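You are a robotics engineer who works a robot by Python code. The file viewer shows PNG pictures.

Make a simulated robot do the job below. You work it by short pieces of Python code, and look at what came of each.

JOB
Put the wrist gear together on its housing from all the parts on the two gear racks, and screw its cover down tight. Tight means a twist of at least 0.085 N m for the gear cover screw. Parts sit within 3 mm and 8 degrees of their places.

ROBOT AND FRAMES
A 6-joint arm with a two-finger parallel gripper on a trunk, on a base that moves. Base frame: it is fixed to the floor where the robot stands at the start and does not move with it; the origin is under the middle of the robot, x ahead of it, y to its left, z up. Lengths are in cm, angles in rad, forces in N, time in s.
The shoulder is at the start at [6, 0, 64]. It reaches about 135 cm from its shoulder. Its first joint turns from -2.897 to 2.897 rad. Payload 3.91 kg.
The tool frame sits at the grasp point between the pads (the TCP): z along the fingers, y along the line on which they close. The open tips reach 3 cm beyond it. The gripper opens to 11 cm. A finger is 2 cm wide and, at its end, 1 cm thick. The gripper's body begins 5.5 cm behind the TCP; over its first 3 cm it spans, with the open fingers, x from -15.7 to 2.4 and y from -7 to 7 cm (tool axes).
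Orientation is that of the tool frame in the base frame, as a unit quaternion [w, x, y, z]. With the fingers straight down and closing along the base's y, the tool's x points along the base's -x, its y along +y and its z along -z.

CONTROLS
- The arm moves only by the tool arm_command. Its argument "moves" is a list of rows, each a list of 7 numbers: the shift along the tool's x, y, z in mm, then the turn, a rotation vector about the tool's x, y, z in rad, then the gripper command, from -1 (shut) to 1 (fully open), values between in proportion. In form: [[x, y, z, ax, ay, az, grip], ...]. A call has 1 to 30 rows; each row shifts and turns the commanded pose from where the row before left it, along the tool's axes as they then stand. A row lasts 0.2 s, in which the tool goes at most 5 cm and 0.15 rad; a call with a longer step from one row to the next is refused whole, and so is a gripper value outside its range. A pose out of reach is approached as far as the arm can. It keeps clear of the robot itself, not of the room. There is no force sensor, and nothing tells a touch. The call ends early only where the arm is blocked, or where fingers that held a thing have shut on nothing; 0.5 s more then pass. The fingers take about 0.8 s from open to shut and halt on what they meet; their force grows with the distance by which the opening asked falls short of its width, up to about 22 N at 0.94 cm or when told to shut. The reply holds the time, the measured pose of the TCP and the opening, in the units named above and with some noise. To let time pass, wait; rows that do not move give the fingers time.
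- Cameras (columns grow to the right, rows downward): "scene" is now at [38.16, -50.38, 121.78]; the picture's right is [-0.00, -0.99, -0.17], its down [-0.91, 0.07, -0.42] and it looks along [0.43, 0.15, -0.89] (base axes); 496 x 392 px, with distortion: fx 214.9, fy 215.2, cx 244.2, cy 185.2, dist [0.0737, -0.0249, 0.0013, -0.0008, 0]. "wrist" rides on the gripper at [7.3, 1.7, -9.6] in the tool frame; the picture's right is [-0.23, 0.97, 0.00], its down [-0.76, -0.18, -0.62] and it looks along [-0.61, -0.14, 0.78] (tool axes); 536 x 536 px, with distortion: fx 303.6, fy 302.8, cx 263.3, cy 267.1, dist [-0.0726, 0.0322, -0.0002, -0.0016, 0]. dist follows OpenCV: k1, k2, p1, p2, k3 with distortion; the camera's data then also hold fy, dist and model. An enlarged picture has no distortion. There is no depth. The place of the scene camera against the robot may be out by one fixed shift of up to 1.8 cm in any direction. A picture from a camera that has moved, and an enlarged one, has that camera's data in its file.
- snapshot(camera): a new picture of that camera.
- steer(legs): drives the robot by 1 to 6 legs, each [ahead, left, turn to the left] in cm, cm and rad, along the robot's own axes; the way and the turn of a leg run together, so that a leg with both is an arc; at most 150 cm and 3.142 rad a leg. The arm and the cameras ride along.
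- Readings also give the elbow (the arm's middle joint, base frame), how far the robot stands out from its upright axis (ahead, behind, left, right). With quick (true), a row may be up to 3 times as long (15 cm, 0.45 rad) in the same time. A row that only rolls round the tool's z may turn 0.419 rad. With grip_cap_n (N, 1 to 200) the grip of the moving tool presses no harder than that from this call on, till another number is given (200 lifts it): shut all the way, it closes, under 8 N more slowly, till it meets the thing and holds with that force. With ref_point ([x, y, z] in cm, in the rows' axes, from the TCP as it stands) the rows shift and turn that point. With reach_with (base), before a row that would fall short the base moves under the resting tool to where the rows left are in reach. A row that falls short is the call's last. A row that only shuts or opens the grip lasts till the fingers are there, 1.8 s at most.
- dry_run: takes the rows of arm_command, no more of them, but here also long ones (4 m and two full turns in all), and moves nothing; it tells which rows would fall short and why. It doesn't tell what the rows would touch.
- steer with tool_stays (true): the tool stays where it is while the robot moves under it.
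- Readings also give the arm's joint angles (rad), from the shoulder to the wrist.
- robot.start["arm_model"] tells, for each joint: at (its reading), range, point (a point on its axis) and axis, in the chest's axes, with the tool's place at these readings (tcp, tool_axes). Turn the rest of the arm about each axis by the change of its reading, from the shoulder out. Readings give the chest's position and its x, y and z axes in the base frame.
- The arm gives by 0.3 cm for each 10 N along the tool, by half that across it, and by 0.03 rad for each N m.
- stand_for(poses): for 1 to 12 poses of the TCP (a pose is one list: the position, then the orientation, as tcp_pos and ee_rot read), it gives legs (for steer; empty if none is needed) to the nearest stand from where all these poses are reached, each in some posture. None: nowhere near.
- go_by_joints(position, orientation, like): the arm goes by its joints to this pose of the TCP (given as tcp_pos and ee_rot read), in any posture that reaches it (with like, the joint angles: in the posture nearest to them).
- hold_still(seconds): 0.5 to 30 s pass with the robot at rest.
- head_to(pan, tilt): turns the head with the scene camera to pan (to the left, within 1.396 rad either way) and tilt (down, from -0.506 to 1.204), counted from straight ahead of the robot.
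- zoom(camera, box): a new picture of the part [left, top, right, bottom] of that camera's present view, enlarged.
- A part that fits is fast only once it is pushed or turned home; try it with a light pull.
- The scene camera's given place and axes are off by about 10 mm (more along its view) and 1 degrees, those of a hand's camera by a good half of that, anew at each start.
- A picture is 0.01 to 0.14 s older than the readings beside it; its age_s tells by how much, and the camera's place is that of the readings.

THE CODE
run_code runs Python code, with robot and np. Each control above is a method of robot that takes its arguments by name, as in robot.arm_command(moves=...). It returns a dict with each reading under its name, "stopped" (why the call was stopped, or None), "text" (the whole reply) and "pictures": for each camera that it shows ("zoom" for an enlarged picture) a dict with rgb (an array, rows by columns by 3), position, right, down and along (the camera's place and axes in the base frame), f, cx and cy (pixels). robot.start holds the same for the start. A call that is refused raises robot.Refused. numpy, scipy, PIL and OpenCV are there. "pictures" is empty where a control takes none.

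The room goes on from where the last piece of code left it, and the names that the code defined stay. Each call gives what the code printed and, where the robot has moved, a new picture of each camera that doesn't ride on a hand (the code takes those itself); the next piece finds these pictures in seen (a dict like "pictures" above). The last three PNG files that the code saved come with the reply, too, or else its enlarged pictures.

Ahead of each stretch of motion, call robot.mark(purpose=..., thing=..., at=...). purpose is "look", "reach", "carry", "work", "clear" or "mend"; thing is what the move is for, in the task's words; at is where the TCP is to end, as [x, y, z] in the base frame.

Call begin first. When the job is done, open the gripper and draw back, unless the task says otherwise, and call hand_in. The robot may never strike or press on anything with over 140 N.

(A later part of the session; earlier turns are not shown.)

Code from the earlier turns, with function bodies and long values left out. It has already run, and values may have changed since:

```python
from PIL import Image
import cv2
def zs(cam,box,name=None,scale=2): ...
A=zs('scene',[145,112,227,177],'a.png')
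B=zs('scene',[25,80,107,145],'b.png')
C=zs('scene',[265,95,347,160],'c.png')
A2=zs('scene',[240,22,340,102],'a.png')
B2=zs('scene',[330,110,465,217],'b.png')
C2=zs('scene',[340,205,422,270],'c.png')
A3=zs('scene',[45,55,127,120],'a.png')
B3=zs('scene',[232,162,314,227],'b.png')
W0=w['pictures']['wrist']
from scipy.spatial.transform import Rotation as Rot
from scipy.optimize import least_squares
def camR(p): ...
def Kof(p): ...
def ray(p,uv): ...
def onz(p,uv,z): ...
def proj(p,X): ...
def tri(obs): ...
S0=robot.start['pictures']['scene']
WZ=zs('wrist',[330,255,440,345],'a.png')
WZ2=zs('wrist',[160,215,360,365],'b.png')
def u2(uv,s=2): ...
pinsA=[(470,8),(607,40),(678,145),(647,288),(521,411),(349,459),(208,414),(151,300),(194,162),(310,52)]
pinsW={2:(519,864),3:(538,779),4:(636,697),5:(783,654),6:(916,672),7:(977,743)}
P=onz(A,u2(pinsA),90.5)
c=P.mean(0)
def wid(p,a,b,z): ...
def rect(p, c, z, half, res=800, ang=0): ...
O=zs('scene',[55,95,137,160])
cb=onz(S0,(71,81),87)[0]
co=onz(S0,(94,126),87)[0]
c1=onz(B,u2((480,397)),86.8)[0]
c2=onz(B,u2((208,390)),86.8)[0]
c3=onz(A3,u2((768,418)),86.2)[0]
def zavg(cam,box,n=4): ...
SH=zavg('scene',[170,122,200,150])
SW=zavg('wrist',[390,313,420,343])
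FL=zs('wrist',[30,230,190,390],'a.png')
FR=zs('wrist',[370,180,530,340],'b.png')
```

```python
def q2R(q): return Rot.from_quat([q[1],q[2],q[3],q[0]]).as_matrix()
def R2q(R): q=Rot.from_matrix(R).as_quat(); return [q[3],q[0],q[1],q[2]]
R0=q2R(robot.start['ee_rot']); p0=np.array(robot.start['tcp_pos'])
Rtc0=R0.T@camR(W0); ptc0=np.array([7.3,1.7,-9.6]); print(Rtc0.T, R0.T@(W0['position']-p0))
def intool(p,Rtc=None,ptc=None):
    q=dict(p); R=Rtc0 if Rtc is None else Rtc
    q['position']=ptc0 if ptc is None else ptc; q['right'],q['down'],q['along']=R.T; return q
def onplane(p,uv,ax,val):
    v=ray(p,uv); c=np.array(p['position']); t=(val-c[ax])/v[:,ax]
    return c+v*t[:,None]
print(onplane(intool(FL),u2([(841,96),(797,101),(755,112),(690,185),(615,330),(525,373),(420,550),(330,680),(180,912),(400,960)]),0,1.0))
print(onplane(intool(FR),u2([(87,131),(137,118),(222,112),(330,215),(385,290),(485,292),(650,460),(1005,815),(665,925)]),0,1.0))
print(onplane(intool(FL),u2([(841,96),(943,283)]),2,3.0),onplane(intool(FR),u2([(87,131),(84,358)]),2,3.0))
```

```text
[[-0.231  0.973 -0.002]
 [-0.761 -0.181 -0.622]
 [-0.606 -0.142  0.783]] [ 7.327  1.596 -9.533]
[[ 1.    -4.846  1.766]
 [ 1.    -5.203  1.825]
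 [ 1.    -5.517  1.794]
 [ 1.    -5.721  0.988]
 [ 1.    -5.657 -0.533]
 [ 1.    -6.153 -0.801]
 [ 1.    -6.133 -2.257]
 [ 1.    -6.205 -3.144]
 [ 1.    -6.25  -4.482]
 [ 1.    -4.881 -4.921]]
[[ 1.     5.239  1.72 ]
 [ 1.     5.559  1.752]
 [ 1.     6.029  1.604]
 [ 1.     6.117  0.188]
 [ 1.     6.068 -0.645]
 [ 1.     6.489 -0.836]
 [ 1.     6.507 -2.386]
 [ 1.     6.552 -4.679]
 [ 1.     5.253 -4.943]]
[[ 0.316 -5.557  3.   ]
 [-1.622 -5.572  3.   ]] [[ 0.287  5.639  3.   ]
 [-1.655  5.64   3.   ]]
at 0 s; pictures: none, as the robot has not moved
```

```python
RD=np.diag([-1.,1,-1])
def Ryaw(deg): return Rot.from_euler('z',deg,degrees=True).as_matrix()@RD
def yawof(R): return np.degrees(np.arctan2(-R[1,0],-R[0,0]))
CMD={'p':p0.copy(),'R':R0.copy(),'g':1.0,'yaw':yawof(R0)}
LOG=[]; LAST={'r':robot.start}
def g_of(w): return float(np.clip(w/11*2-1,-1,1))
def send(rows,quiet=False,**kw):
    r=robot.arm_command(moves=[[float(x) for x in q] for q in rows],**kw)
    for q in rows:
        CMD['p']=CMD['p']+CMD['R']@np.array(q[:3])/10; CMD['R']=CMD['R']@Rot.from_rotvec(q[3:6]).as_matrix(); CMD['g']=q[6]
    LAST['r']=r; LOG.append((CMD['p'].copy(),CMD['R'].copy(),{k:v for k,v in r.items() if k!='pictures'}))
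    if not quiet or r['stopped']: rep(r)
    return r
def rep(r):
    Rm=q2R(r['ee_rot'])
    print('t',r['time'],'tcp',r['tcp_pos'],'yaw %.2f'%yawof(Rm),'err',np.array(r['tcp_pos'])-CMD['p'],'roterr',np.degrees(Rot.from_matrix(Rm@CMD['R'].T).as_rotvec()),'w',r['grip_width'],'j7',r['joint angles'][-1],'stop',r['stopped'])
def plan(wps,v=4.0,w=0.14,ease=True):
    # wps: list of (pos,yaw,grip); corners are rounded by smoothing
    P=[np.r_[CMD['p'],CMD['yaw'],CMD['g']]]
    for p,y,g in wps: P.append(np.r_[p,P[-1][3] if y is None else y,P[-1][4] if g is None else g])
    P=np.array(P); d=np.diff(P,axis=0)
    T=np.maximum(np.maximum(np.linalg.norm(d[:,:3],axis=1)/v,np.radians(abs(d[:,3]))/w),1e-3); S=np.r_[0,np.cumsum(T)]
    n=int(np.ceil(S[-1]+(2 if ease and S[-1]>1 else 0)-1e-6)); n=max(n,1)
    vel=np.minimum(np.minimum(np.arange(1,n+1),np.arange(n,0,-1))/3,1) if ease else np.ones(n)
    while vel.max()/vel.sum()*S[-1]>1.0001:
        n+=1; vel=np.minimum(np.minimum(np.arange(1,n+1),np.arange(n,0,-1))/3,1)
    s=np.cumsum(vel)/vel.sum()*S[-1]
    return np.array([np.interp(s,S,P[:,k]) for k in range(5)]).T
TILT={'R':np.eye(3)}
def rows_of(Q):
    p=CMD['p'].copy();R=CMD['R'].copy();rows=[]
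    E=Rot.from_matrix(R@(TILT['R']@Ryaw(CMD['yaw'])).T).as_rotvec()
    for i,q in enumerate(Q):
        Rn=Rot.from_rotvec(E*(1-(i+1)/len(Q))).as_matrix()@TILT['R']@Ryaw(q[3])
        rows.append(np.r_[R.T@(q[:3]-p)*10,Rot.from_matrix(R.T@Rn).as_rotvec(),np.clip(q[4],-1,1)]); p=q[:3].copy();R=Rn
    return rows
def path(wps,v=4.0,w=0.14,ease=True,quiet=False,**kw):
    Q=plan(wps,v,w,ease); rows=rows_of(Q)
    for i in range(0,len(rows),30):
        r=send(rows[i:i+30],quiet=quiet,**kw)
        CMD['yaw']=Q[min(i+29,len(Q)-1)][3]
        if r['stopped']: print(r['text']); raise RuntimeError('stopped')
    return r
def go(p,yaw=None,g=None,**kw): return path([(np.array(p,float),yaw,g)],**kw)
def save(p,name,scale=2):
    a=p['rgb'] if isinstance(p,dict) else p
    im=Image.fromarray(a); im.resize((int(im.width*scale),int(im.height*scale)),Image.LANCZOS).save(name)
def snap(cam,name=None):
    p=robot.snapshot(camera=cam)['pictures'][cam]
    if name: save(p,name)
    return p
# keep sharp pictures from this pose for the calibration
V0=[zs('wrist',b) for b in ([345,262,435,352],[265,245,355,335],[160,225,250,315],[160,285,250,375],[235,290,325,380])]
SC0=[zs('scene',b) for b in ([130,100,212,165],[170,120,252,185],[170,140,252,205],[225,170,307,235],[265,95,347,160],[400,250,482,315],[400,125,482,190],[10,90,92,155],[60,115,142,180],[90,65,172,130],[40,50,122,115],[330,115,412,180])]
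robot.mark(purpose='reach',thing='bearing',at=[52,-50,88.3])
r=go([50,-42,106],-5,g_of(10))
print(r['text'],r['pictures'].keys())
W1=snap('wrist','a.png')
```

```text
t 3.4 tcp [49.81, -41.94, 105.99] yaw -5.16 err [-0.19  0.06 -0.01] roterr [-0.124 -0.224 -0.158] w 10.13 j7 -0.675 stop None
time: 3.4
tcp_pos: [49.81, -41.94, 105.99]
ee_rot: [0.002, 0.045, 0.999, -0.001]
grip_width: 10.13
joint angles: [0.766, 0.016, 0.0, 1.574, 0.002, 1.546, -0.675]
elbow: [9.83, -4.05, 123.26]
joints allow a turn about the tool's z of: [3.665, -2.269]
robot x, y, heading: [-0.17, -0.17, -0.002]
stands out: [66.1, 30.5, 30.5, 48.7]
chest position: [6.13, -0.05, 63.91]
chest axes: [[1.0, 0.0, -0.0025], [0.0, 1.0, 0.0015], [0.0025, -0.0015, 1.0]]
head pan, tilt: [0.171, -0.44] dict_keys([])
at 3 s; pictures: scene, a.png
```

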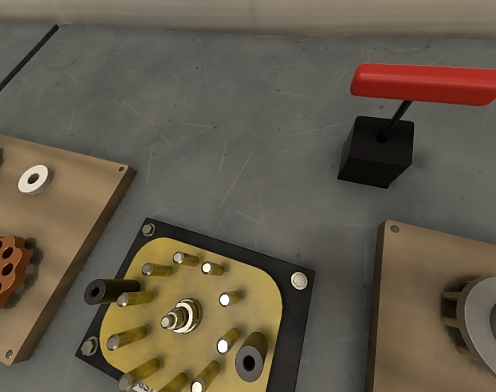

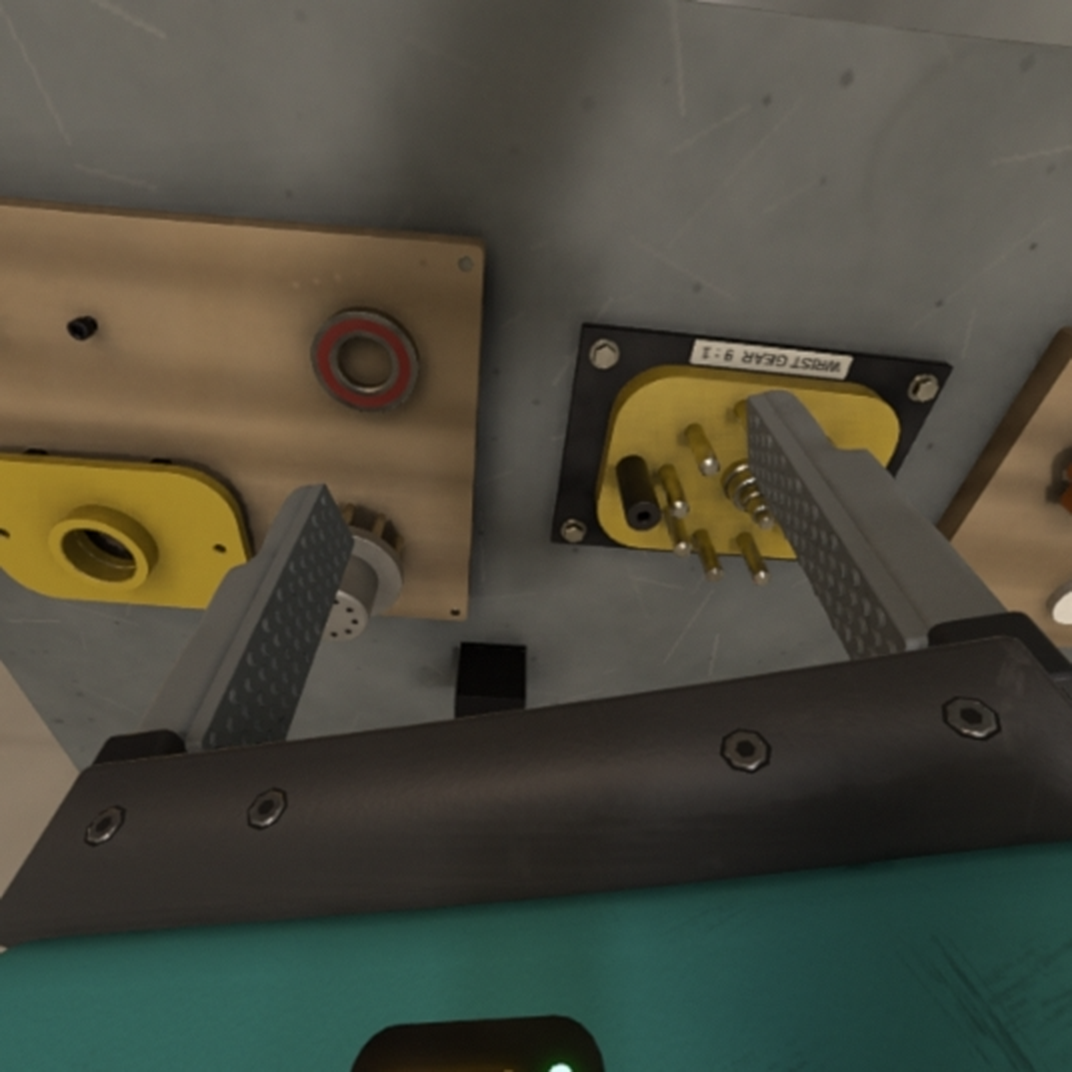

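```python
S1=seen['scene']; print({k:v for k,v in S1.items() if k!='rgb'})
print({k:v for k,v in W1.items() if k!='rgb'})
for S,W,rr in [(S0,W0,robot.start),(S1,W1,r)]:
    R=q2R(rr['ee_rot']);p=np.array(rr['tcp_pos'])
    print(R.T@(S['position']-p),R.T@(W['position']-p)); print((R.T@camR(S)).T); print(camR(W).T@(S['position']-W['position']),Rot.from_matrix(camR(W).T@camR(S)).as_rotvec(),Rot.from_matrix(R.T@camR(W)).as_rotvec())
```

```text
{'position': array([ 65.98, -41.81, 109.14]), 'right': array([-0.089, -0.981, -0.17 ]), 'down': array([-0.894,  0.154, -0.421]), 'along': array([ 0.44 ,  0.115, -0.891]), 'f': 214.9, 'cx': 244.2, 'cy': 185.2, 'fy': 215.2, 'dist': array([ 0.074, -0.025,  0.001, -0.001,  0.   ]), 'model': 'radial', 'age_s': 0.033}
{'position': array([ 42.8 , -39.78, 115.65]), 'right': array([0.316, 0.949, 0.001]), 'down': array([ 0.74 , -0.247,  0.626]), 'along': array([ 0.594, -0.196, -0.78 ]), 'f': 303.6, 'cx': 263.3, 'cy': 267.1, 'fy': 302.8, 'dist': array([-0.073,  0.032, -0.   , -0.002,  0.   ]), 'model': 'radial', 'age_s': 0.015}
[-15.983   1.572  -3.023] [ 7.327  1.596 -9.533]
[[ 0.002 -0.985  0.172]
 [ 0.905  0.075  0.419]
 [-0.426  0.155  0.892]]
[ 5.343 13.701 19.221] [ 0.404 -0.379  2.986] [-0.478 -0.602  1.728]
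[-16.106   1.578  -3.087] [ 7.136  1.503 -9.692]
[[ 0.001 -0.985  0.172]
 [ 0.906  0.074  0.418]
 [-0.424  0.155  0.892]]
[ 5.38  13.581 19.246] [ 0.402 -0.381  2.986] [-0.479 -0.601  1.726]
at 3 s; pictures: none, as the robot has not moved
```

```python
import time
for i in range(4):
    a=snap('wrist');b=snap('scene');print(a['position'],a['along'],b['position'],b['along'])
    time.sleep(.2)
for i in range(3):
    rr=robot.hold_still(seconds=0.5); a=snap('wrist');b=snap('scene');print(rr['time'],rr['tcp_pos'],rr['ee_rot'],rr['grip_width'],rr['joint angles'],rr['chest position'],a['position'],a['along'].tolist(),b['position'])
SC1=[zs('scene',b) for b in ([70,210,300,392],[140,285,222,350],[200,260,365,392],[80,215,230,335],[0,135,150,255],[330,50,496,190],[360,200,442,265],[0,320,110,392])]
save(SC1[0],'a.png');save(SC1[1],'b.png');save(SC1[5],'c.png')
V1=[zs('wrist',b) for b in ([270,150,360,240],[270,210,400,340],[400,150,490,240],[150,120,240,210],[160,240,250,330],[0,140,130,270],[0,210,130,340])]
```

```text
[ 42.8  -39.78 115.65] [ 0.594 -0.196 -0.78 ] [ 65.98 -41.81 109.14] [ 0.44   0.115 -0.891]
[ 42.8  -39.78 115.65] [ 0.594 -0.196 -0.78 ] [ 65.98 -41.81 109.14] [ 0.44   0.115 -0.891]
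[ 42.8  -39.78 115.65] [ 0.594 -0.196 -0.78 ] [ 65.98 -41.81 109.14] [ 0.44   0.115 -0.891]
[ 42.8  -39.78 115.65] [ 0.594 -0.196 -0.78 ] [ 65.98 -41.81 109.14] [ 0.44   0.115 -0.891]
3.9 [49.82, -41.95, 105.98] [0.002, 0.045, 0.999, -0.001] 10.13 [0.766, 0.017, 0.0, 1.574, 0.002, 1.546, -0.675] [6.13, -0.06, 63.91] [ 42.81 -39.8  115.64] [0.5939, -0.1964, -0.7802] [ 65.99 -41.82 109.13]
4.4 [49.82, -41.95, 105.98] [0.002, 0.045, 0.999, -0.001] 10.13 [0.766, 0.017, 0.0, 1.574, 0.002, 1.546, -0.675] [6.13, -0.06, 63.91] [ 42.81 -39.8  115.64] [0.5939, -0.1964, -0.7802] [ 65.99 -41.82 109.13]
4.9 [49.82, -41.95, 105.98] [0.002, 0.045, 0.999, -0.001] 10.13 [0.766, 0.017, 0.0, 1.574, 0.002, 1.546, -0.675] [6.13, -0.06, 63.91] [ 42.81 -39.8  115.64] [0.5939, -0.1964, -0.7803] [ 65.99 -41.82 109.13]
at 5 s; pictures: scene, a.png, b.png, c.png
```

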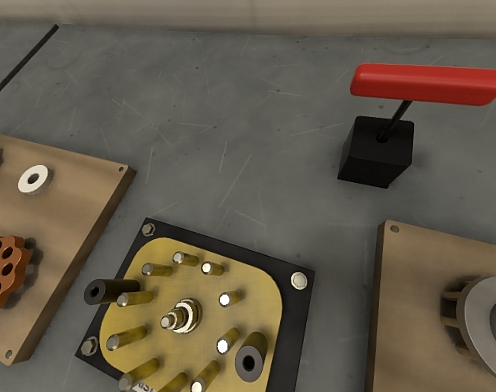

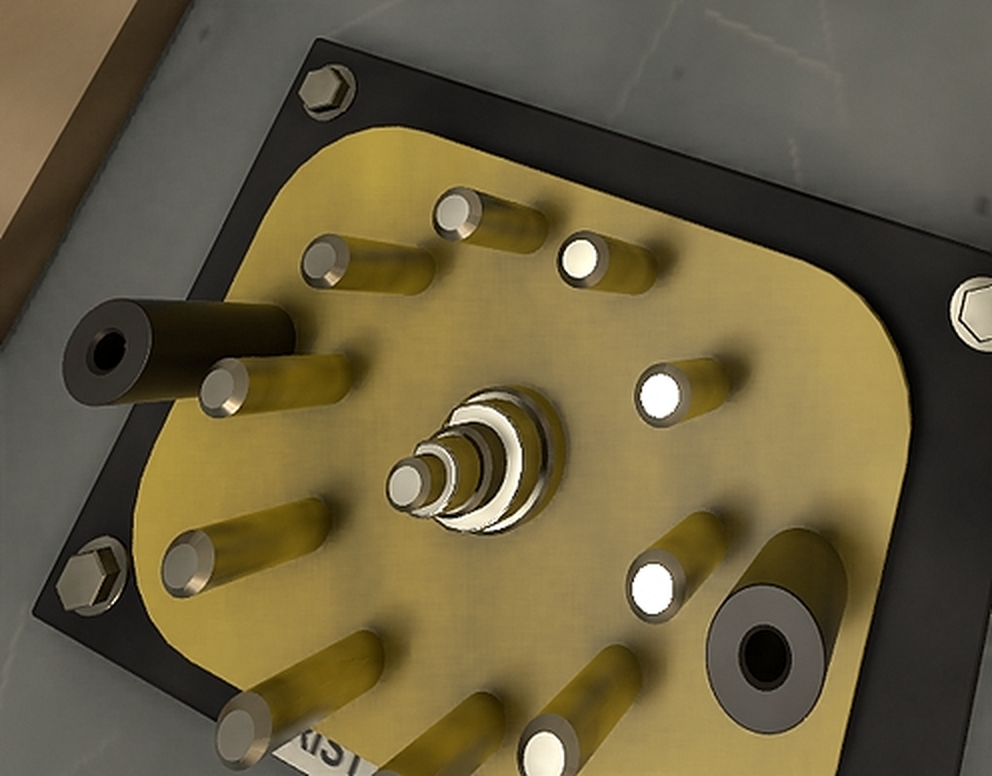

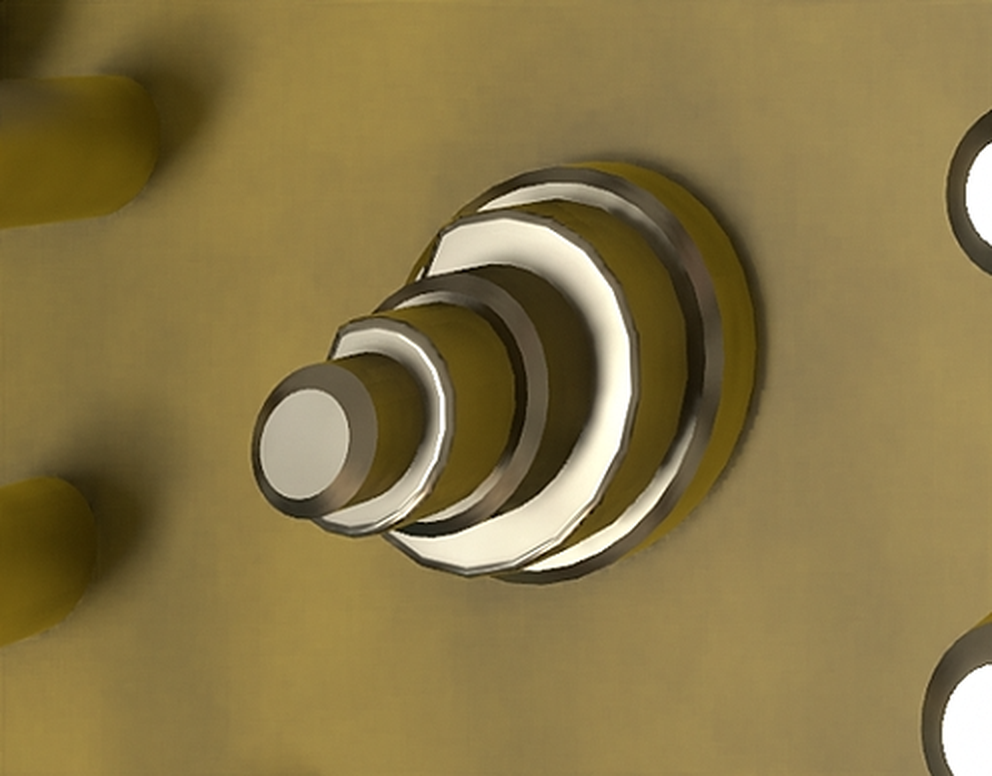

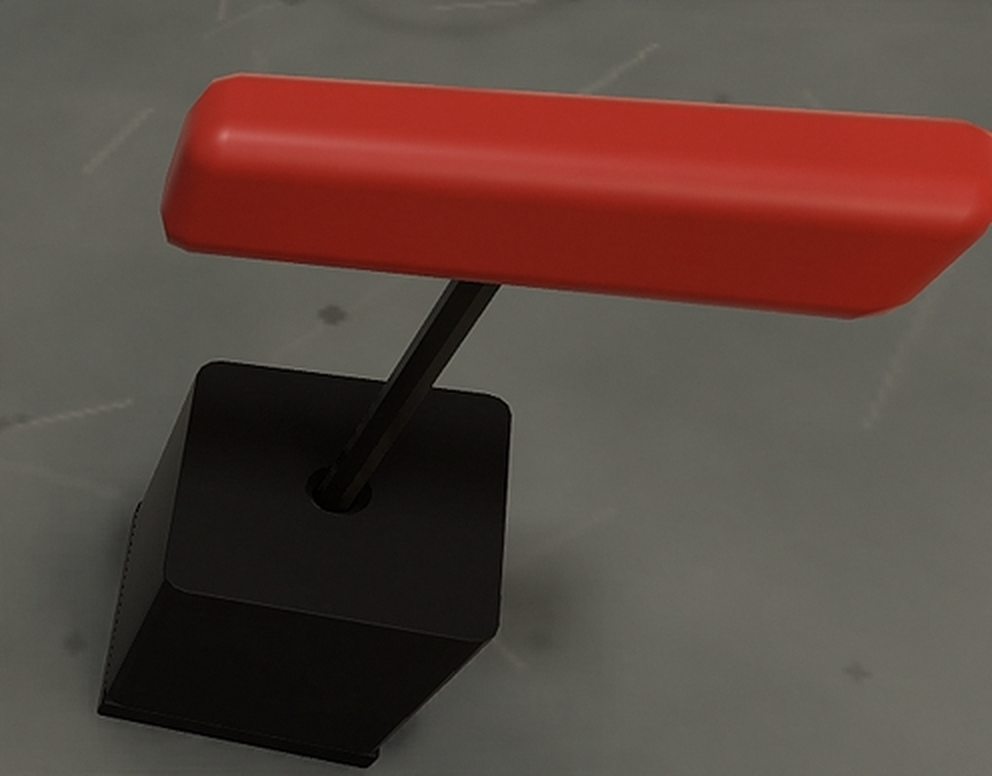

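```python
r1=rr
robot.mark(purpose='look',thing='bearing and housing',at=[49.8,-42,106])
r=robot.head_to(pan=0.0,tilt=0.85); print(r['text'])
S2=snap('scene','a.png'); print({k:v for k,v in S2.items() if k!='rgb'})
```

```text
time: 6.5
tcp_pos: [49.82, -41.95, 105.98]
ee_rot: [0.002, 0.045, 0.999, -0.001]
grip_width: 10.13
joint angles: [0.766, 0.017, 0.0, 1.574, 0.002, 1.546, -0.675]
elbow: [9.83, -4.05, 123.26]
robot x, y, heading: [-0.17, -0.17, -0.002]
stands out: [61.1, 30.5, 30.5, 48.7]
chest position: [6.13, -0.06, 63.91]
chest axes: [[1.0, 0.0, -0.0025], [0.0, 1.0, 0.0015], [0.0025, -0.0015, 1.0]]
head pan, tilt: [0.042, 0.52]
cut short: leg 1
{'position': array([ 54.48, -41.99, 107.11]), 'right': array([-0.091, -0.995, -0.042]), 'down': array([-0.867,  0.058,  0.494]), 'along': array([-0.489,  0.081, -0.868]), 'f': 214.9, 'cx': 244.2, 'cy': 185.2, 'fy': 215.2, 'dist': array([ 0.074, -0.025,  0.001, -0.001,  0.   ]), 'model': 'radial', 'age_s': 0.017}
at 7 s; pictures: scene, a.png
```

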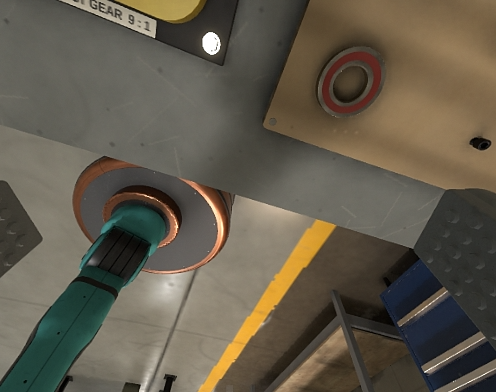

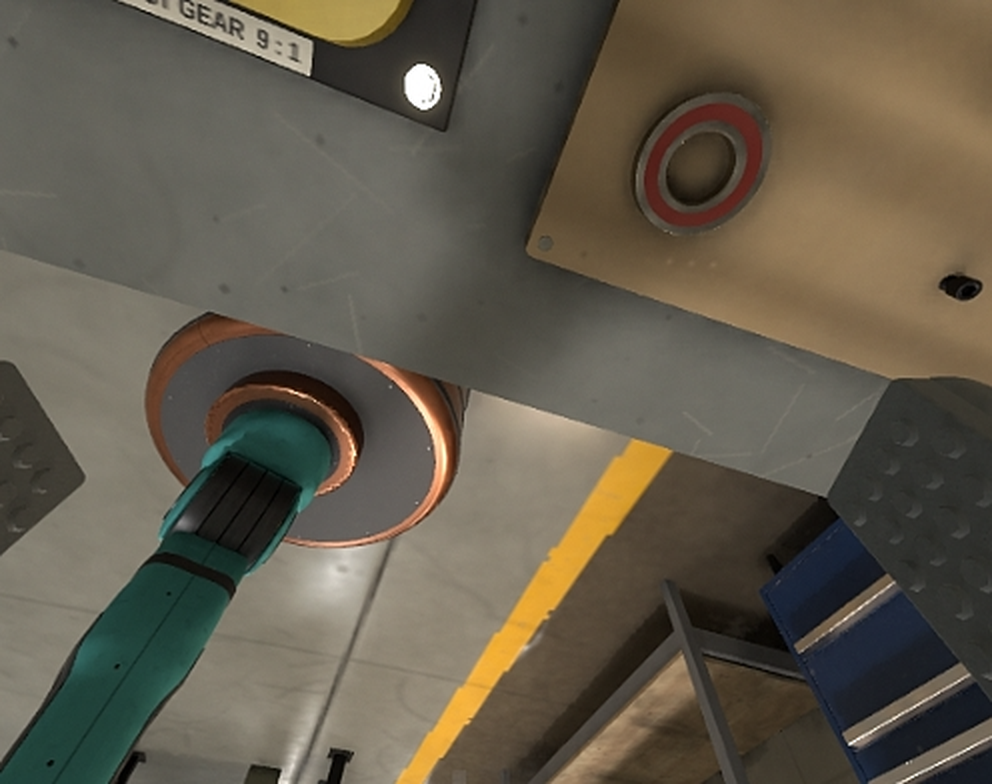

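```python
W2=snap('wrist','a.png')
R=q2R(r['ee_rot']);p=np.array(r['tcp_pos'])
for S in (S1,S2):
    print(R.T@(S['position']-p)); print((R.T@camR(S)).T)
SC2=[zs('scene',b) for b in ([100,0,230,100],[250,30,410,160],[414,110,496,175])]
```

```text
[-16.095   1.587  -3.097]
[[ 0.001 -0.985  0.172]
 [ 0.906  0.074  0.418]
 [-0.424  0.155  0.892]]
[-4.649  0.377 -1.112]
[[ 0.001 -0.999  0.044]
 [ 0.867 -0.021 -0.498]
 [ 0.498  0.039  0.866]]
at 7 s; pictures: a.png
```

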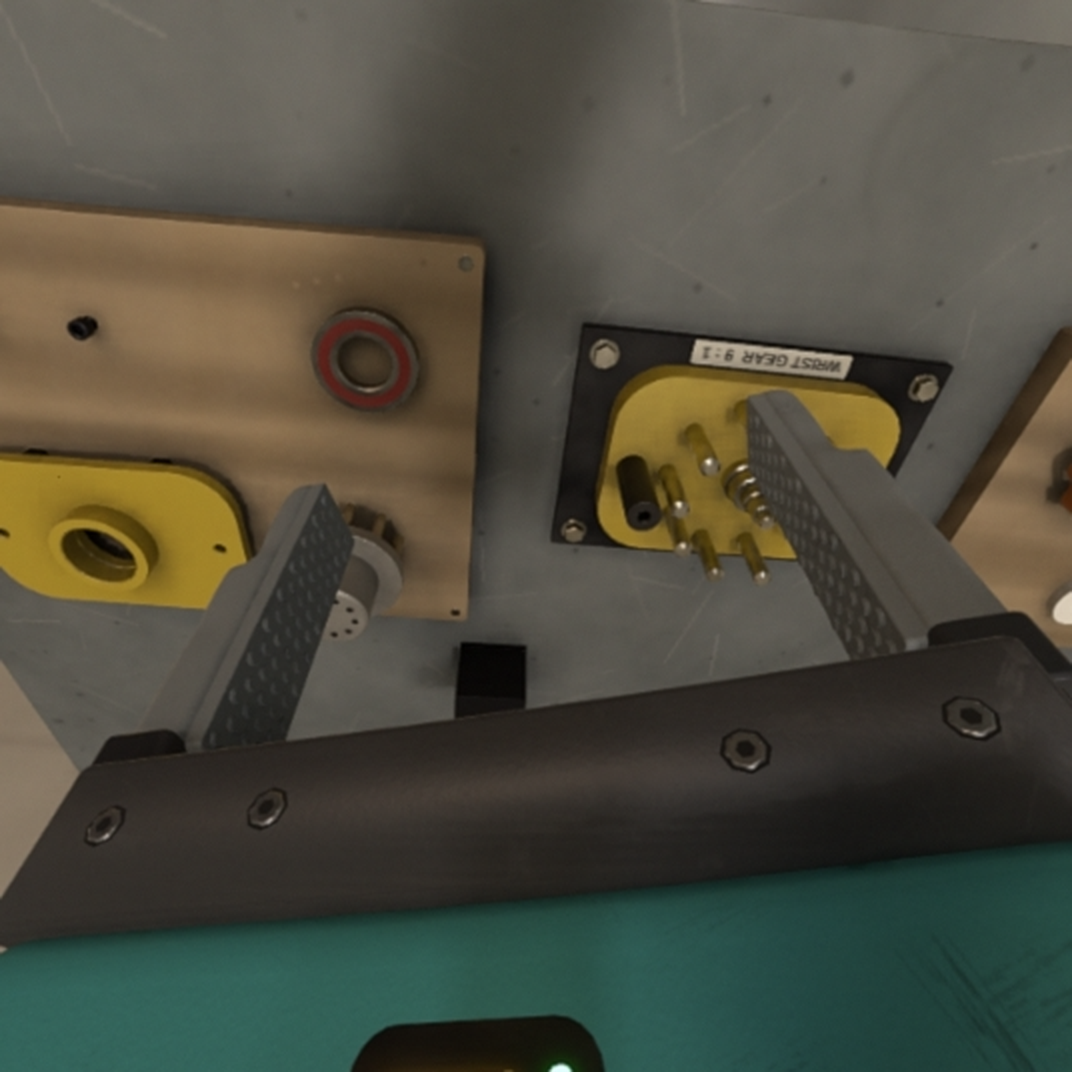

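```python
from scipy.ndimage import map_coordinates, gaussian_filter, gaussian_filter1d
ST=[]
def add_station(r,pics):
    k=len(ST); s=dict(p=np.array(r['tcp_pos'],float),R=q2R(r['ee_rot']),w=r['grip_width'],cmd=(CMD['p'].copy(),CMD['R'].copy()),pics=[])
    s['p0']=s['p'].copy(); s['R0']=s['R'].copy(); ST.append(s)
    for cam,pp in pics:
        for p in pp: p['st']=k;p['cam']=cam;s['pics'].append(p)
    return k
add_station(robot.start,[('w',[W0,WZ,WZ2,FL,FR,SW]+V0),('hA',[S0,A,B,C,A2,B2,C2,A3,B3,O,SH]+SC0)]); ST[0]['cmd']=(p0.copy(),R0.copy())
add_station(r1,[('w',[W1,W2]+V1),('hA',[S1]+SC1),('hB',[S2]+SC2)])
CAM={}
for n,p in (('w',W0),('hA',S0),('hB',S2)):
    s=ST[p['st']]; CAM[n]=[s['R'].T@(p['position']-s['p']),s['R'].T@camR(p)]
CAM['w'][0]=ptc0.copy()
CAM0={k:[v[0].copy(),v[1].copy()] for k,v in CAM.items()}
def pose(p,tool=False):
    t,R=CAM[p['cam']]
    if tool: return t,R
    s=ST[p['st']]; return s['p']+s['R']@t,s['R']@R
def cal(p,tool=False):
    t,R=pose(p,tool); return intool(p,R,t)
def norm_uv(p,uv):
    d=p.get('dist',None)
    return cv2.undistortPoints(np.array(uv,float).reshape(-1,1,2),Kof(p),np.array(d,float) if d is not None else None).reshape(-1,2)
OBS={}  # (st,cam,name)->(n,sigma)
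def ob(p,name,uv,sig=1.0): OBS[(p['st'],p['cam'],name)]=(norm_uv(p,uv)[0],sig/p['f'])
def obs(p,d,s=2,sig=1.0):
    for k,v in d.items(): ob(p,k,u2(v,s),sig)
obs(S0,dict(r1=(237,214),r2=(440,289),r3=(281,112),r4=(458,147),ch1=(351,146),ch2=(445,168)),1,1.5)
obs(A,{**{'p%d'%i:v for i,v in enumerate(pinsA)},'sh':(397,200),'qR':(740,285),'qL':(71,103)})
obs(B3,dict(r1=(78,595),brg=(508,379)));obs(C,dict(r3=(214,204)));obs(B2,dict(r4=(900,266),ch1=(174,265),ch2=(828,419)))
obs(WZ,{**{'p%d'%i:v for i,v in pinsW.items()},'sh':(754,827),'qR':(455,797),'r1':(109,178)})
obs(WZ2,dict(r2=(81,251),r3=(783,817),r4=(77,731),ch1=(469,716),ch2=(118,672),brg=(790,495)))
obs(SC1[0],dict(p0=(452,213),p1=(578,257),p2=(658,395),p3=(652,587),p4=(543,755),p9=(319,260),p8=(218,387),p7=(181,566),p6=(237,736),sh=(405,486),qR=(765,657),qL=(107,351)))
obs(S1,dict(r3=(394.5,229)),1)
obs(W1,dict(p4=(709,468),p3=(678,509),p2=(683,549),p1=(714,574),p0=(761,579),sh=(766,521),qR=(644,516),r1=(465,263),r3=(455,611),ch1=(220,548),brg=(364,361)))
obs(S2,dict(r1=(545,243),brg=(703,166)))
# finger corners: F<sx><sy>
obs(FL,{'F+-':(841,96),'F--':(943,283)},2,3);obs(FR,{'F++':(87,131),'F-+':(84,358)},2,3)
obs(S2,{'F--':(890,378),'F+-':(826,497),'F-+':(12,362),'F++':(85,478)},2,2)
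PT={}; FP=np.array([0.98,0.08,3.0])
def BA(verbose=True,free_cams=None,free_st=None,free_pts=None,sp=0.08,sr=0.0025):
    global FP
    names=sorted({k[2] for k in OBS if k[2][0]!='F'})
    for n in names:
        if n not in PT:
            oo=[(k,v) for k,v in OBS.items() if k[2]==n]
            if len(oo)<2: continue
            M=np.zeros((3,3));b=np.zeros(3)
            for k,v in oo:
                t,R=pose(dict(st=k[0],cam=k[1]));d=R@np.r_[v[0],1];d/=np.linalg.norm(d);m=np.eye(3)-np.outer(d,d);M+=m;b+=m@t
            PT[n]=np.linalg.solve(M,b)
    names=[n for n in names if n in PT]
    keys=[k for k in OBS if k[2] in PT or k[2][0]=='F']
    cams=list(CAM); sts=list(range(len(ST)))
    fc=cams if free_cams is None else free_cams; fs=sorted({k[0] for k in keys}) if free_st is None else free_st; fp=names if free_pts is None else free_pts
    ci=np.array([cams.index(k[1]) for k in keys]); si=np.array([k[0] for k in keys]); isF=np.array([k[2][0]=='F' for k in keys])
    pi=np.array([0 if k[2][0]=='F' else names.index(k[2]) for k in keys])
    sx=np.array([1 if k[2][1:2]=='+' else -1 for k in keys]); sy=np.array([1 if k[2][2:3]=='+' else -1 for k in keys]); ww=np.array([ST[k[0]]['w'] for k in keys])
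    N=np.array([OBS[k][0] for k in keys]); SG=np.array([OBS[k][1] for k in keys])
    ct0=np.array([CAM0[c][0] for c in cams]);cR0=np.array([CAM0[c][1] for c in cams]);sp0=np.array([s['p0'] for s in ST]);sR0=np.array([s['R0'] for s in ST])
    xc=np.array([np.r_[CAM[c][0]-CAM0[c][0],Rot.from_matrix(CAM[c][1]@CAM0[c][1].T).as_rotvec()] for c in cams])
    xs=np.array([np.r_[s['p']-s['p0'],Rot.from_matrix(s['R']@s['R0'].T).as_rotvec()] for s in ST]); xp=np.array([PT[n] for n in names])
    ic=[cams.index(c) for c in fc]; ip=[names.index(n) for n in fp]
    def un(x):
        a=xc.copy();b=xs.copy();c=xp.copy();n1=6*len(ic);n2=n1+6*len(fs)
        a[ic]=x[:n1].reshape(-1,6);b[fs]=x[n1:n2].reshape(-1,6);c[ip]=x[n2:-3].reshape(-1,3)
        return a,b,c,x[-3:]
    def res(x,raw=False):
        a,b,c,f=un(x)
        ct=ct0+a[:,:3];cR=Rot.from_rotvec(a[:,3:]).as_matrix()@cR0;p=sp0+b[:,:3];R=Rot.from_rotvec(b[:,3:]).as_matrix()@sR0
        Xt=np.einsum('nji,nj->ni',R[si],c[pi]-p[si])
        Xt[isF]=np.c_[sx*f[0],sy*(ww/2+f[1]),np.full(len(ww),f[2])][isF]
        Xc=np.einsum('nji,nj->ni',cR[ci],Xt-ct[ci]); e=(Xc[:,:2]/Xc[:,2:]-N)/SG[:,None]
        if raw: return e,ct,cR,p,R,c,f
        ex=[]
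        for grp in LEVEL:
            z=np.array([c[names.index(n)][2] for n in grp if n in names])
            if len(z)>1: ex.append((z-z.mean())/0.005)
        return np.concatenate([e.ravel(),(a/np.r_[[1.]*3,[.02]*3]).ravel(),(b/np.r_[[sp]*3,[sr]*3]).ravel(),(f-[0.98,0.08,3.0])/[.04,.06,.03]]+ex)
    x0=np.r_[xc[ic].ravel(),xs[fs].ravel(),xp[ip].ravel(),FP]
    so=least_squares(res,x0,loss='soft_l1',f_scale=2.0,x_scale='jac',max_nfev=40)
    e,ct,cR,p,R,c,FP=res(so.x,True)
    for i,n in enumerate(cams): CAM[n]=[ct[i],cR[i]]
    for i,s in enumerate(ST): s['p']=p[i];s['R']=R[i]
    for i,n in enumerate(names): PT[n]=c[i]
    if verbose:
        a,b,_,_=un(so.x); en=np.linalg.norm(e,axis=1)
        print('rms',np.sqrt((e**2).mean()).round(2),'n',len(e),'FP',FP,'bad',[(keys[i],round(en[i],1)) for i in np.argsort(-en)[:8] if en[i]>3])
        for i in ic: print(cams[i],ct[i],np.degrees(a[i,3:]))
        for i in fs[-8:]: print('st',i,b[i,:3],np.degrees(b[i,3:]),'vs cmd',p[i]-ST[i]['cmd'][0],'n',(si==i).sum(),'rms %.2f'%np.sqrt((e[si==i]**2).mean()))
LEVEL=[['p%d'%i for i in range(10)],['r1','r2','r3','r4'],['qL','qR'],['ch1','ch2'],['l1','l2','l3','l4'],['b1','b2','b3','b4']]
BA()
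for k,v in PT.items(): print(k,v)
```

```text
rms 0.42 n 69 FP [0.956 0.067 3.   ] bad []
w [ 7.815  1.698 -9.579] [ 0.248  0.472 -0.143]
hA [-14.731   0.493  -2.831] [ 0.381  0.699 -0.183]
hB [-3.639 -0.711 -1.471] [ 0.557  1.221 -0.14 ]
st 0 [-0.025  0.012 -0.02 ] [-0.042  0.07   0.009] vs cmd [-0.025  0.012 -0.02 ] n 39 rms 0.39
st 1 [ 0.025 -0.012  0.02 ] [-0.01  -0.034  0.023] vs cmd [-0.155  0.038  0.   ] n 30 rms 0.47
brg [ 50.611 -50.865  87.456]
ch1 [ 57.778 -63.848  88.595]
ch2 [ 52.708 -75.594  88.594]
p0 [ 67.472 -34.393  91.021]
p1 [ 66.424 -36.866  91.021]
p2 [ 64.064 -38.267  91.021]
p3 [ 61.371 -38.001  91.021]
p4 [ 59.353 -36.202  91.021]
p5 [ 58.749 -33.539  91.021]
p6 [ 59.811 -31.067  91.021]
p7 [ 62.153 -29.694  91.021]
p8 [ 64.879 -29.948  91.021]
p9 [ 66.914 -31.687  91.021]
qL [ 65.653 -28.152  91.833]
qR [ 60.577 -39.83   91.834]
r1 [ 47.961 -44.578  86.795]
r2 [ 36.675 -70.594  86.796]
r3 [ 68.503 -53.488  86.796]
r4 [ 57.235 -79.569  86.796]
sh [ 63.099 -33.993  91.584]
at 7 s; pictures: none, as the robot has not moved
```

```python
def fastproj(p,X):
    Xc=(X-p['position'])@camR(p); n=Xc[...,:2]/Xc[...,2:]
    if 'dist' in p:
        k1,k2,p1,p2,k3=p['dist'];x=n[...,0];y=n[...,1];r2=x*x+y*y;g=1+k1*r2+k2*r2*r2
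        n=np.stack([x*g+2*p1*x*y+p2*(r2+2*x*x),y*g+p1*(r2+2*y*y)+2*p2*x*y],-1)
        n[r2>3]=1e3
    uv=n*[p['f'],p.get('fy',p['f'])]+[p['cx'],p['cy']]
    uv[Xc[...,2]<=0]=-1e4
    return uv
HEAD={'n':'hB'}
def station(r=None):
    r=r or LAST['r']
    w=[snap('wrist')]; h=[snap('scene')]
    for y in (0,120,240):
        for x in (0,94,188,282,376): w.append(zs('wrist',[x,y,x+160,y+160]))
    for y in (0,88,176,264):
        for x in (0,112,224,334): h.append(zs('scene',[x,y,x+162,y+128]))
    k=add_station(r,[('w',w),(HEAD['n'],h)]); ST[k]['W']=w[0]; ST[k]['H']=h[0]
    return k
def look(k,cam,X,half,tool=False):
    # enlarged picture round a 3D point, at the present station
    base=ST[k]['W' if cam=='w' else 'H']; c=cal(base,tool); X=np.array(X,float)
    d=np.array([[1,0,0],[-1,0,0],[0,1,0],[0,-1,0],[.7,.7,0],[-.7,.7,0],[.7,-.7,0],[-.7,-.7,0]])*half
    uv=fastproj(c,X+d); H,Wd=base['rgb'].shape[:2]
    lo=np.clip(uv.min(0),0,[Wd,H]);hi=np.clip(uv.max(0),0,[Wd,H])
    if (hi-lo).min()<8: return None
    p=zs('wrist' if cam=='w' else 'scene',[int(lo[0]),int(lo[1]),int(hi[0]),int(hi[1])]); p['st']=k;p['cam']=base['cam'];ST[k]['pics'].append(p); return p
def both(k,name='a.png',scale=1.5):
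    w=ST[k]['W']['rgb'];h=ST[k]['H']['rgb'];save(sheet([w,h]),name,scale)
def sheet(ims,cols=None):
    ims=[i['rgb'] if isinstance(i,dict) else i for i in ims if i is not None]; cols=cols or len(ims)
    H=max(i.shape[0] for i in ims);Wd=max(i.shape[1] for i in ims);rows=-(-len(ims)//cols)
    o=np.zeros((rows*H,cols*Wd,3),np.uint8)
    for n,i in enumerate(ims): o[n//cols*H:n//cols*H+i.shape[0],n%cols*Wd:n%cols*Wd+i.shape[1]]=i
    return o
robot.mark(purpose='reach',thing='bearing',at=[50.6,-50.9,90])
r=go([50.8,-50.0,96.5],-5,g_of(7.0))
t=time.time();k=station();print(k,time.time()-t);both(k)
```

```text
t 8.4 tcp [50.84, -49.98, 96.55] yaw -5.27 err [0.04 0.02 0.05] roterr [ 0.124  0.224 -0.273] w 6.94 j7 -0.749 stop None
2 17.571255207061768
at 8 s; pictures: scene, a.png
```

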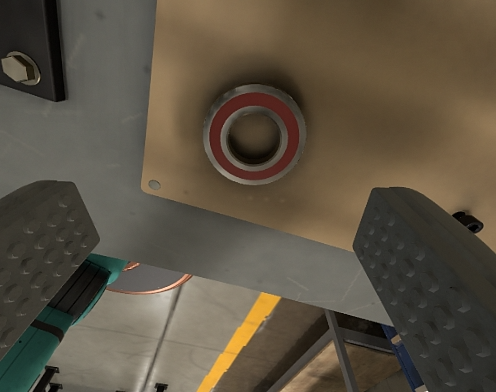

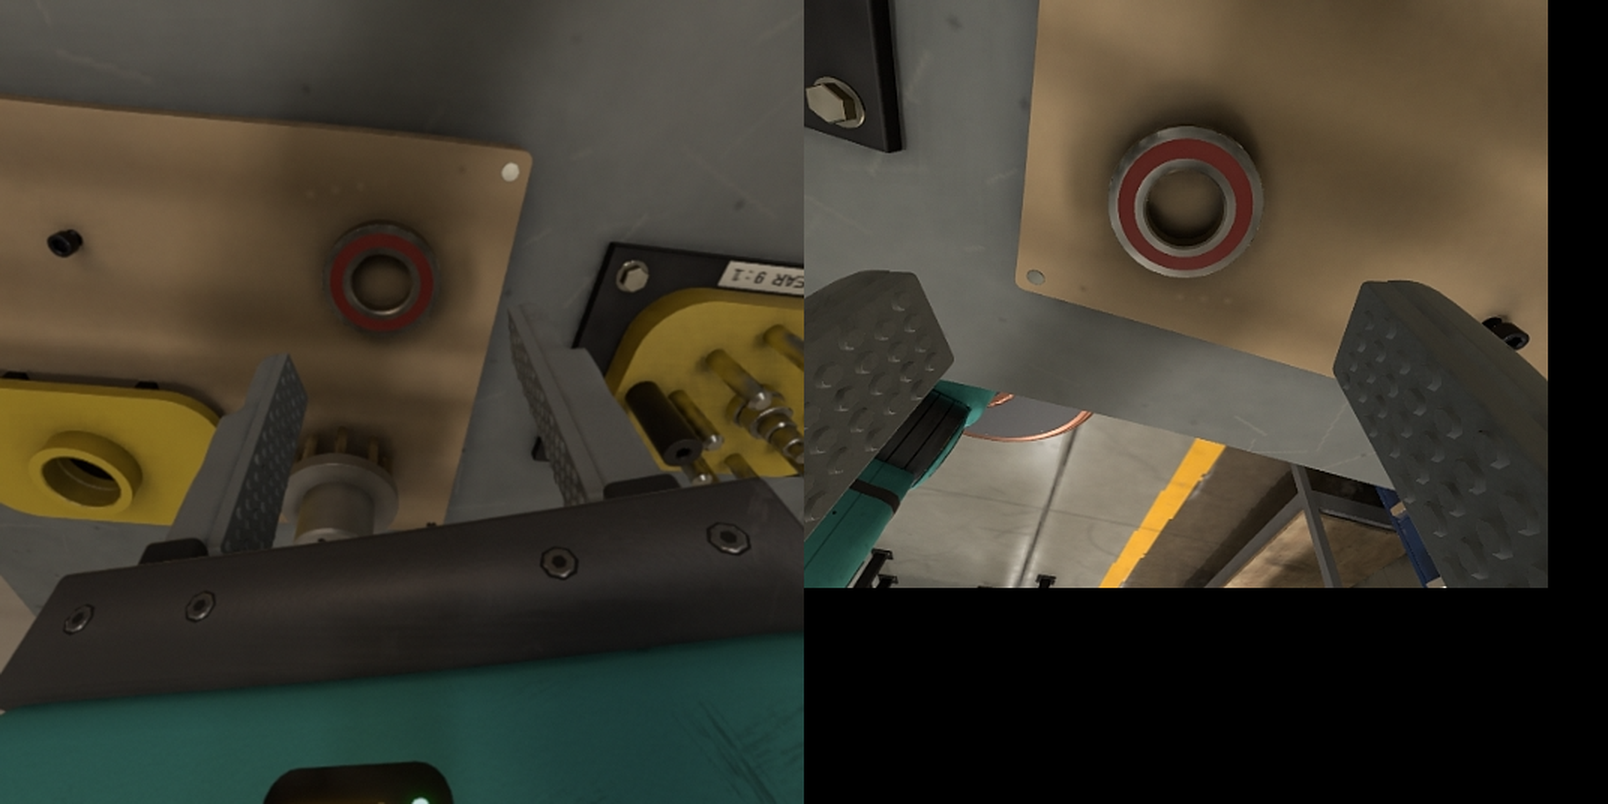

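```python
def best(k,cam,X,r,tool=False):
    th=np.linspace(0,6.283,12,endpoint=False); Xs=np.array(X)+r*np.c_[np.cos(th),np.sin(th),0*th]; out=None;sc=-1
    for p in ST[k]['pics']:
        if p['cam']!=cam and not(cam=='h' and p['cam'][0]=='h'): continue
        uv=fastproj(cal(p,tool),Xs);H,W=p['rgb'].shape[:2]
        fr=((uv>1).all(1)&(uv[:,0]<W-2)&(uv[:,1]<H-2)).mean()
        s=fr*10000+min(p['f'],1800)/2.5
        if fr>0.55 and s>sc: sc=s;out=p
    return out
def samp(c,X):
    uv=fastproj(c,X).astype(np.float32)
    if 'fl' not in c: c['fl']=c['rgb'].astype(np.float32)
    H,W=c['rgb'].shape[:2]
    return cv2.remap(c['fl'],uv[...,0],uv[...,1],cv2.INTER_CUBIC,borderMode=cv2.BORDER_REPLICATE),(uv[...,0]>1)&(uv[...,1]>1)&(uv[...,0]<W-2)&(uv[...,1]<H-2)
def edges(c,P,Nn,search,col=None,thr=2.0):
    px=np.linalg.norm(P.mean(0)-c['position'])/min(c['f'],1500)
    s=np.arange(-search-3*px,search+3*px,px/3)
    I,ok=samp(c,P[:,None,:]+Nn[:,None,:]*s[None,:,None])
    G=gaussian_filter1d(I,2.7,axis=1,order=1)*3
    g=np.linalg.norm(G,axis=2) if col is None else np.maximum(G@np.array(col,float),0)
    g=g*ok; out=[]
    for i in range(len(P)):
        j=np.where((g[i,1:-1]>g[i,:-2])&(g[i,1:-1]>=g[i,2:])&(g[i,1:-1]>thr)&(abs(s[1:-1])<=search)&ok[i,2:]&ok[i,:-2])[0]+1
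        for a in j[np.argsort(-g[i,j])][:3]:
            d=(g[i,a-1]-g[i,a+1])/(2*(g[i,a-1]-2*g[i,a]+g[i,a+1])); out.append((i,s[a]+d*px/3,g[i,a]))
    return np.array(out).reshape(-1,3),px
def circ(p,X,r,search=0.08,rtol=0.02,col=None,tool=False,n=120,arc=None,thr=2.0):
    c=cal(p,tool);X=np.array(X,float);th=np.linspace(0,2*np.pi,n,endpoint=False)
    if arc is not None: th=np.radians(np.concatenate([np.linspace(a,b,max(3,int(n*(b-a)/360))) for a,b in arc]))
    Nn=np.c_[np.cos(th),np.sin(th),0*th]
    E,px=edges(c,X+r*Nn,Nn,search+rtol,col,thr)
    if len(E)<10: return None
    idx=E[:,0].astype(int);Q=Nn[idx,:2]*(r+E[:,1:2]);wt=np.minimum(E[:,2],15)**.5
    st=max(px*.7,search/12);g=np.arange(-search,search+1e-9,st);cs=np.array(np.meshgrid(g,g)).reshape(2,-1).T
    D=np.linalg.norm(Q[None]-cs[:,None],axis=2);bs=-1
    for rr in np.linspace(r-rtol,r+rtol,2*int(np.ceil(rtol/st))+1):
        sc=(np.exp(-.5*((D-rr)/(st*.9))**2)*wt).sum(1)
        if sc.max()>bs: bs=sc.max();x=np.r_[cs[sc.argmax()],rr]
    for sg in (st*1.2,max(px,st*.6),px*.9,px*.9,px*.9):
        d=Q-x[:2];L=np.linalg.norm(d,axis=1);e=L-x[2];w=wt*np.exp(-.5*(e/sg)**2);J=np.c_[d/L[:,None],np.ones(len(L))]
        pr=np.diag([1e-3,1e-3,30*(px/max(rtol,1e-4))**2])
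        x=x+np.linalg.solve((J*w[:,None]).T@J+pr,(J*w[:,None]).T@e+pr@np.r_[0,0,r-x[2]])
    inl=abs(np.linalg.norm(Q-x[:2],axis=1)-x[2])<px*.9
    C=X+np.r_[x[:2],0]
    return dict(c=C,r=x[2],fr=len(set(idx[inl]))/len(th),uv=fastproj(c,C[None])[0],p=p,Q=Q[inl]+X[:2],tool=tool,px=px,cam=c['position'])
def top(p,X,half,res=160,tool=False):
    g=(np.arange(res)-(res-1)/2)*2*half/res;dy,dx=np.meshgrid(-g,-g)
    if tool: dx=-dx
    I,ok=samp(cal(p,tool),np.stack([X[0]+dx,X[1]+dy,np.full_like(dx,X[2])],-1))
    return np.ascontiguousarray(np.clip(I*ok[...,None],0,255).astype(np.uint8))
def topuv(Q,X,half,res,tool=False):
    Q=np.array(Q).reshape(-1,np.shape(Q)[-1]);s=res/2/half
    return np.c_[(res-1)/2-(Q[:,1]-X[1])*s,(res-1)/2-(Q[:,0]-X[0])*s*(-1 if tool else 1)]
def untop(uv,X,half,res,tool=False):
    uv=np.array(uv,float).reshape(-1,2);s=res/2/half
    return np.c_[X[0]-(uv[:,1]-(res-1)/2)/s*(-1 if tool else 1),X[1]-(uv[:,0]-(res-1)/2)/s,np.full(len(uv),X[2])]
def dots(im,uv,col=(0,255,0),r=0):
    for u,v in uv:
        if abs(u)<1e4 and abs(v)<1e4: cv2.circle(im,(int(round(u)),int(round(v))),r,col,-1)
    return im
def ring(X,r,n=36):
    th=np.linspace(0,2*np.pi,n,endpoint=False); return np.array(X)+r*np.c_[np.cos(th),np.sin(th),0*th]
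def thumb(f,label='',res=130,m=1.8):
    h=f['r']*m;im=top(f['p'],f['c'],h,res,f['tool']);dots(im,topuv(ring(f['c'],f['r'],24 if res<200 else 90),f['c'],h,res,f['tool']))
    cv2.putText(im,label,(1,10),0,.36,(255,255,0));cv2.putText(im,'%.3f %.2f'%(f['r'],f['fr']),(1,res-3),0,.36,(255,255,0));return im
RAD={**{'p%d'%i:0.28 for i in range(10)},'sh':0.25,'qL':0.82,'qR':0.82,'r1':.3,'r2':.3,'r3':.3,'r4':.3,'brg':2.25,'ch1':.42,'ch2':.42}
obs(ST[2]['W'],dict(r1=(510,171),brg=(382,283),qR=(683,453),p3=(714,443)),1.5)
obs(ST[2]['H'],dict(r1=(1036-804,277),brg=(1186-804,210)),1.5)
BA(False)
ims=[];FIT={}
for k in range(3):
    for cam in CAM:
        for n,rr in RAD.items():
            if (k,cam,n) not in OBS: continue
            p=best(k,cam,PT[n],rr*1.3)
            if p is None: continue
            f=circ(p,PT[n],rr,0.1,0.05 if n!='brg' else .12)
            if f: FIT[(k,cam,n)]=f; ims.append(thumb(f,'%d%s %s'%(k,cam,n)))
save(sheet(ims,11),'a.png',1)
```

```text
at 8 s; pictures: a.png
```

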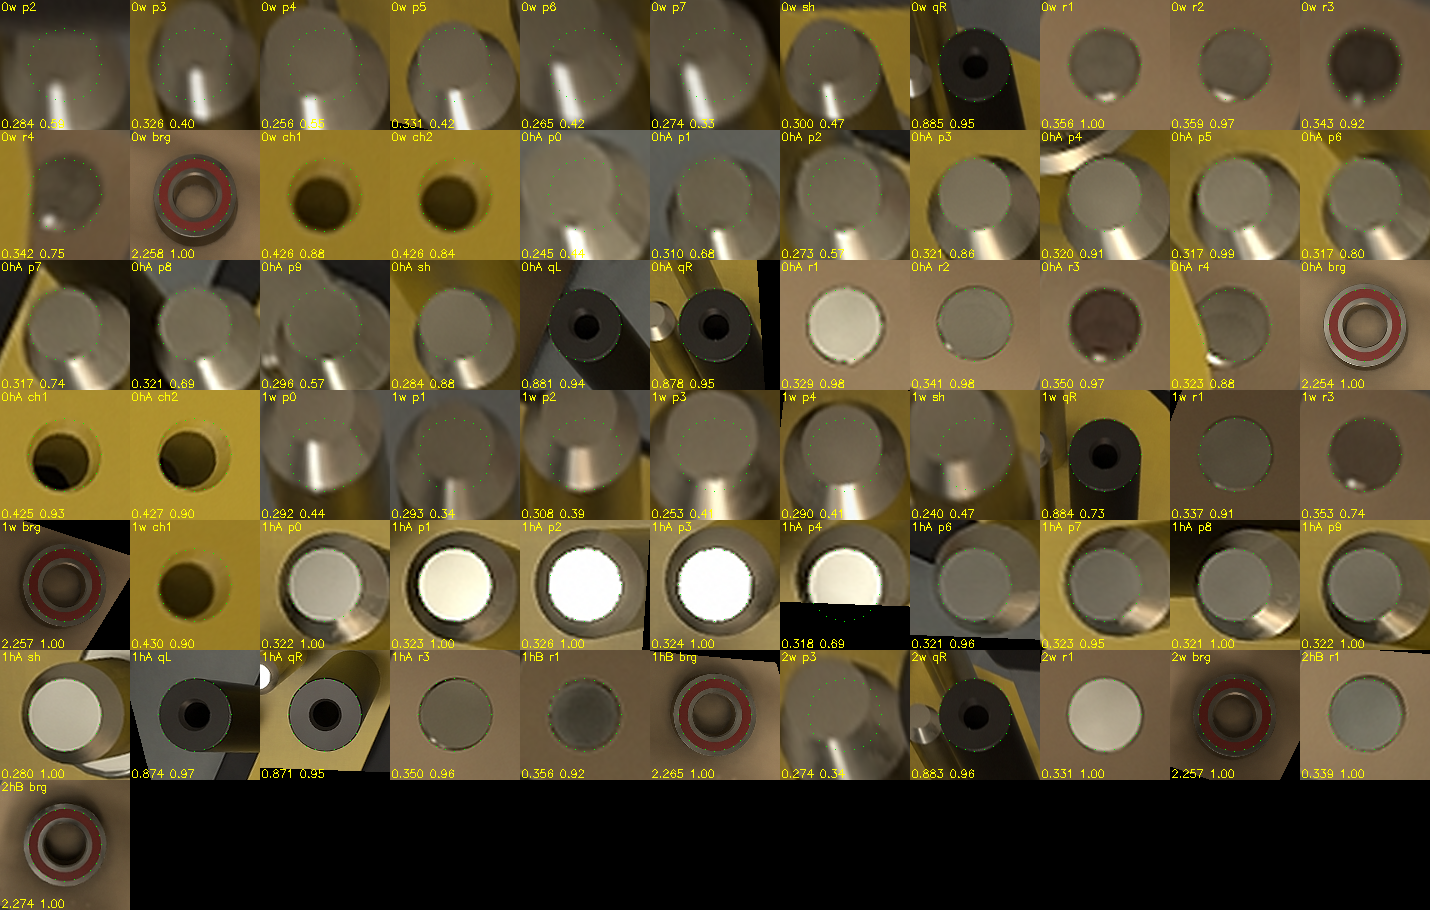

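```python
def tfit(p,X,Pm,Nn,search=0.08,tool=False,thr=1.2,rot=0,col=None):
    # rigid template (points Pm about X, horizontal normals Nn); fits an xy shift and optionally a turn
    c=cal(p,tool);X=np.array(X,float)
    L=np.cross(Pm,Nn)[:,2]
    E,px=edges(c,X+Pm,Nn,search+rot*abs(L).max(),col,thr)
    if len(E)<10: return None
    idx=E[:,0].astype(int);s=E[:,1];wt=np.minimum(E[:,2],15)**.5;J=np.c_[Nn[idx,:2],L[idx]]
    st=max(px*.7,search/12);g=np.arange(-search,search+1e-9,st)
    ga=np.linspace(-rot,rot,2*int(rot*abs(L).max()/st)+1) if rot>0 else [0.]
    if len(ga)==1: ga=[0.]
    cs=np.array(np.meshgrid(g,g,ga)).reshape(3,-1).T
    x=cs[(np.exp(-.5*((cs@J.T-s)/(st*.9))**2)@wt).argmax()]
    for sg in (st*1.2,max(px,st*.6),px*.9,px*.9,px*.9):
        e=s-J@x;w=wt*np.exp(-.5*(e/sg)**2)
        x=x+np.linalg.solve((J*w[:,None]).T@J+np.diag([1e-2,1e-2,1e-3 if rot>0 else 1e9]),(J*w[:,None]).T@e)
    inl=abs(s-J@x)<px*.9;C=X+np.r_[x[:2],0]
    return dict(c=C,a=x[2],r=np.linalg.norm(Pm[:,:2],axis=1).min(),fr=len(set(idx[inl]))/len(Pm),uv=fastproj(c,C[None])[0],p=p,tool=tool,px=px,cam=c['position'],P=C+Pm@Rot.from_rotvec([0,0,x[2]]).as_matrix().T)
def cone_t(p,X,r1,r2,dz,tool=False,n=48):
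    Nn=ring([0,0,0],1,n);v=pose(p,tool)[0]-X
    vis=(Nn@v*abs(dz)+abs(v[2])*(r2-r1))>0
    return np.r_[Nn*r1,(Nn*r2+[0,0,dz])[vis]],np.r_[Nn,Nn[vis]]
for n in ('p0','p1','p2','p3','p7','p8','p9','sh'):
    f=FIT[(1,'hA',n)];p=f['p'];v=f['c']-f['cam']
    g=circ(p,f['c']-[0,0,.14],.48 if n!='sh' else .39,0.05,0.03); d=g['c']-f['c']
    print(n,round(f['r'],3),round(g['r'],3),round(g['fr'],2),'dz',round(-.14-(d[:2]@v[:2])/(v[:2]@v[:2])*v[2],3))
FZ=[look(2,c,[0,s*3.55,2.7],1.6,True) for c in 'wh' for s in (-1,1)]
ims=[]
for p in FZ:
    im=p['rgb'].copy();dots(im,fastproj(cal(p,True),np.array([[sx*FP[0],sy*(ST[2]['w']/2+FP[1]),FP[2]] for sx in(-1,1) for sy in (-1,1)])),r=1);ims.append(im);print(im.shape)
save(sheet(ims,2),'a.png',1.3)
```

```text
p0 0.322 0.5 1.0 dz -0.184
p1 0.323 0.501 0.97 dz -0.181
p2 0.326 0.5 0.97 dz -0.18
p3 0.324 0.5 0.93 dz -0.184
p7 0.323 0.497 0.99 dz -0.188
p8 0.321 0.496 0.82 dz -0.195
p9 0.322 0.5 0.97 dz -0.188
sh 0.28 0.401 0.97 dz -0.123
(536, 536, 3)
(536, 536, 3)
(388, 496, 3)
(388, 496, 3)
at 8 s; pictures: a.png
```

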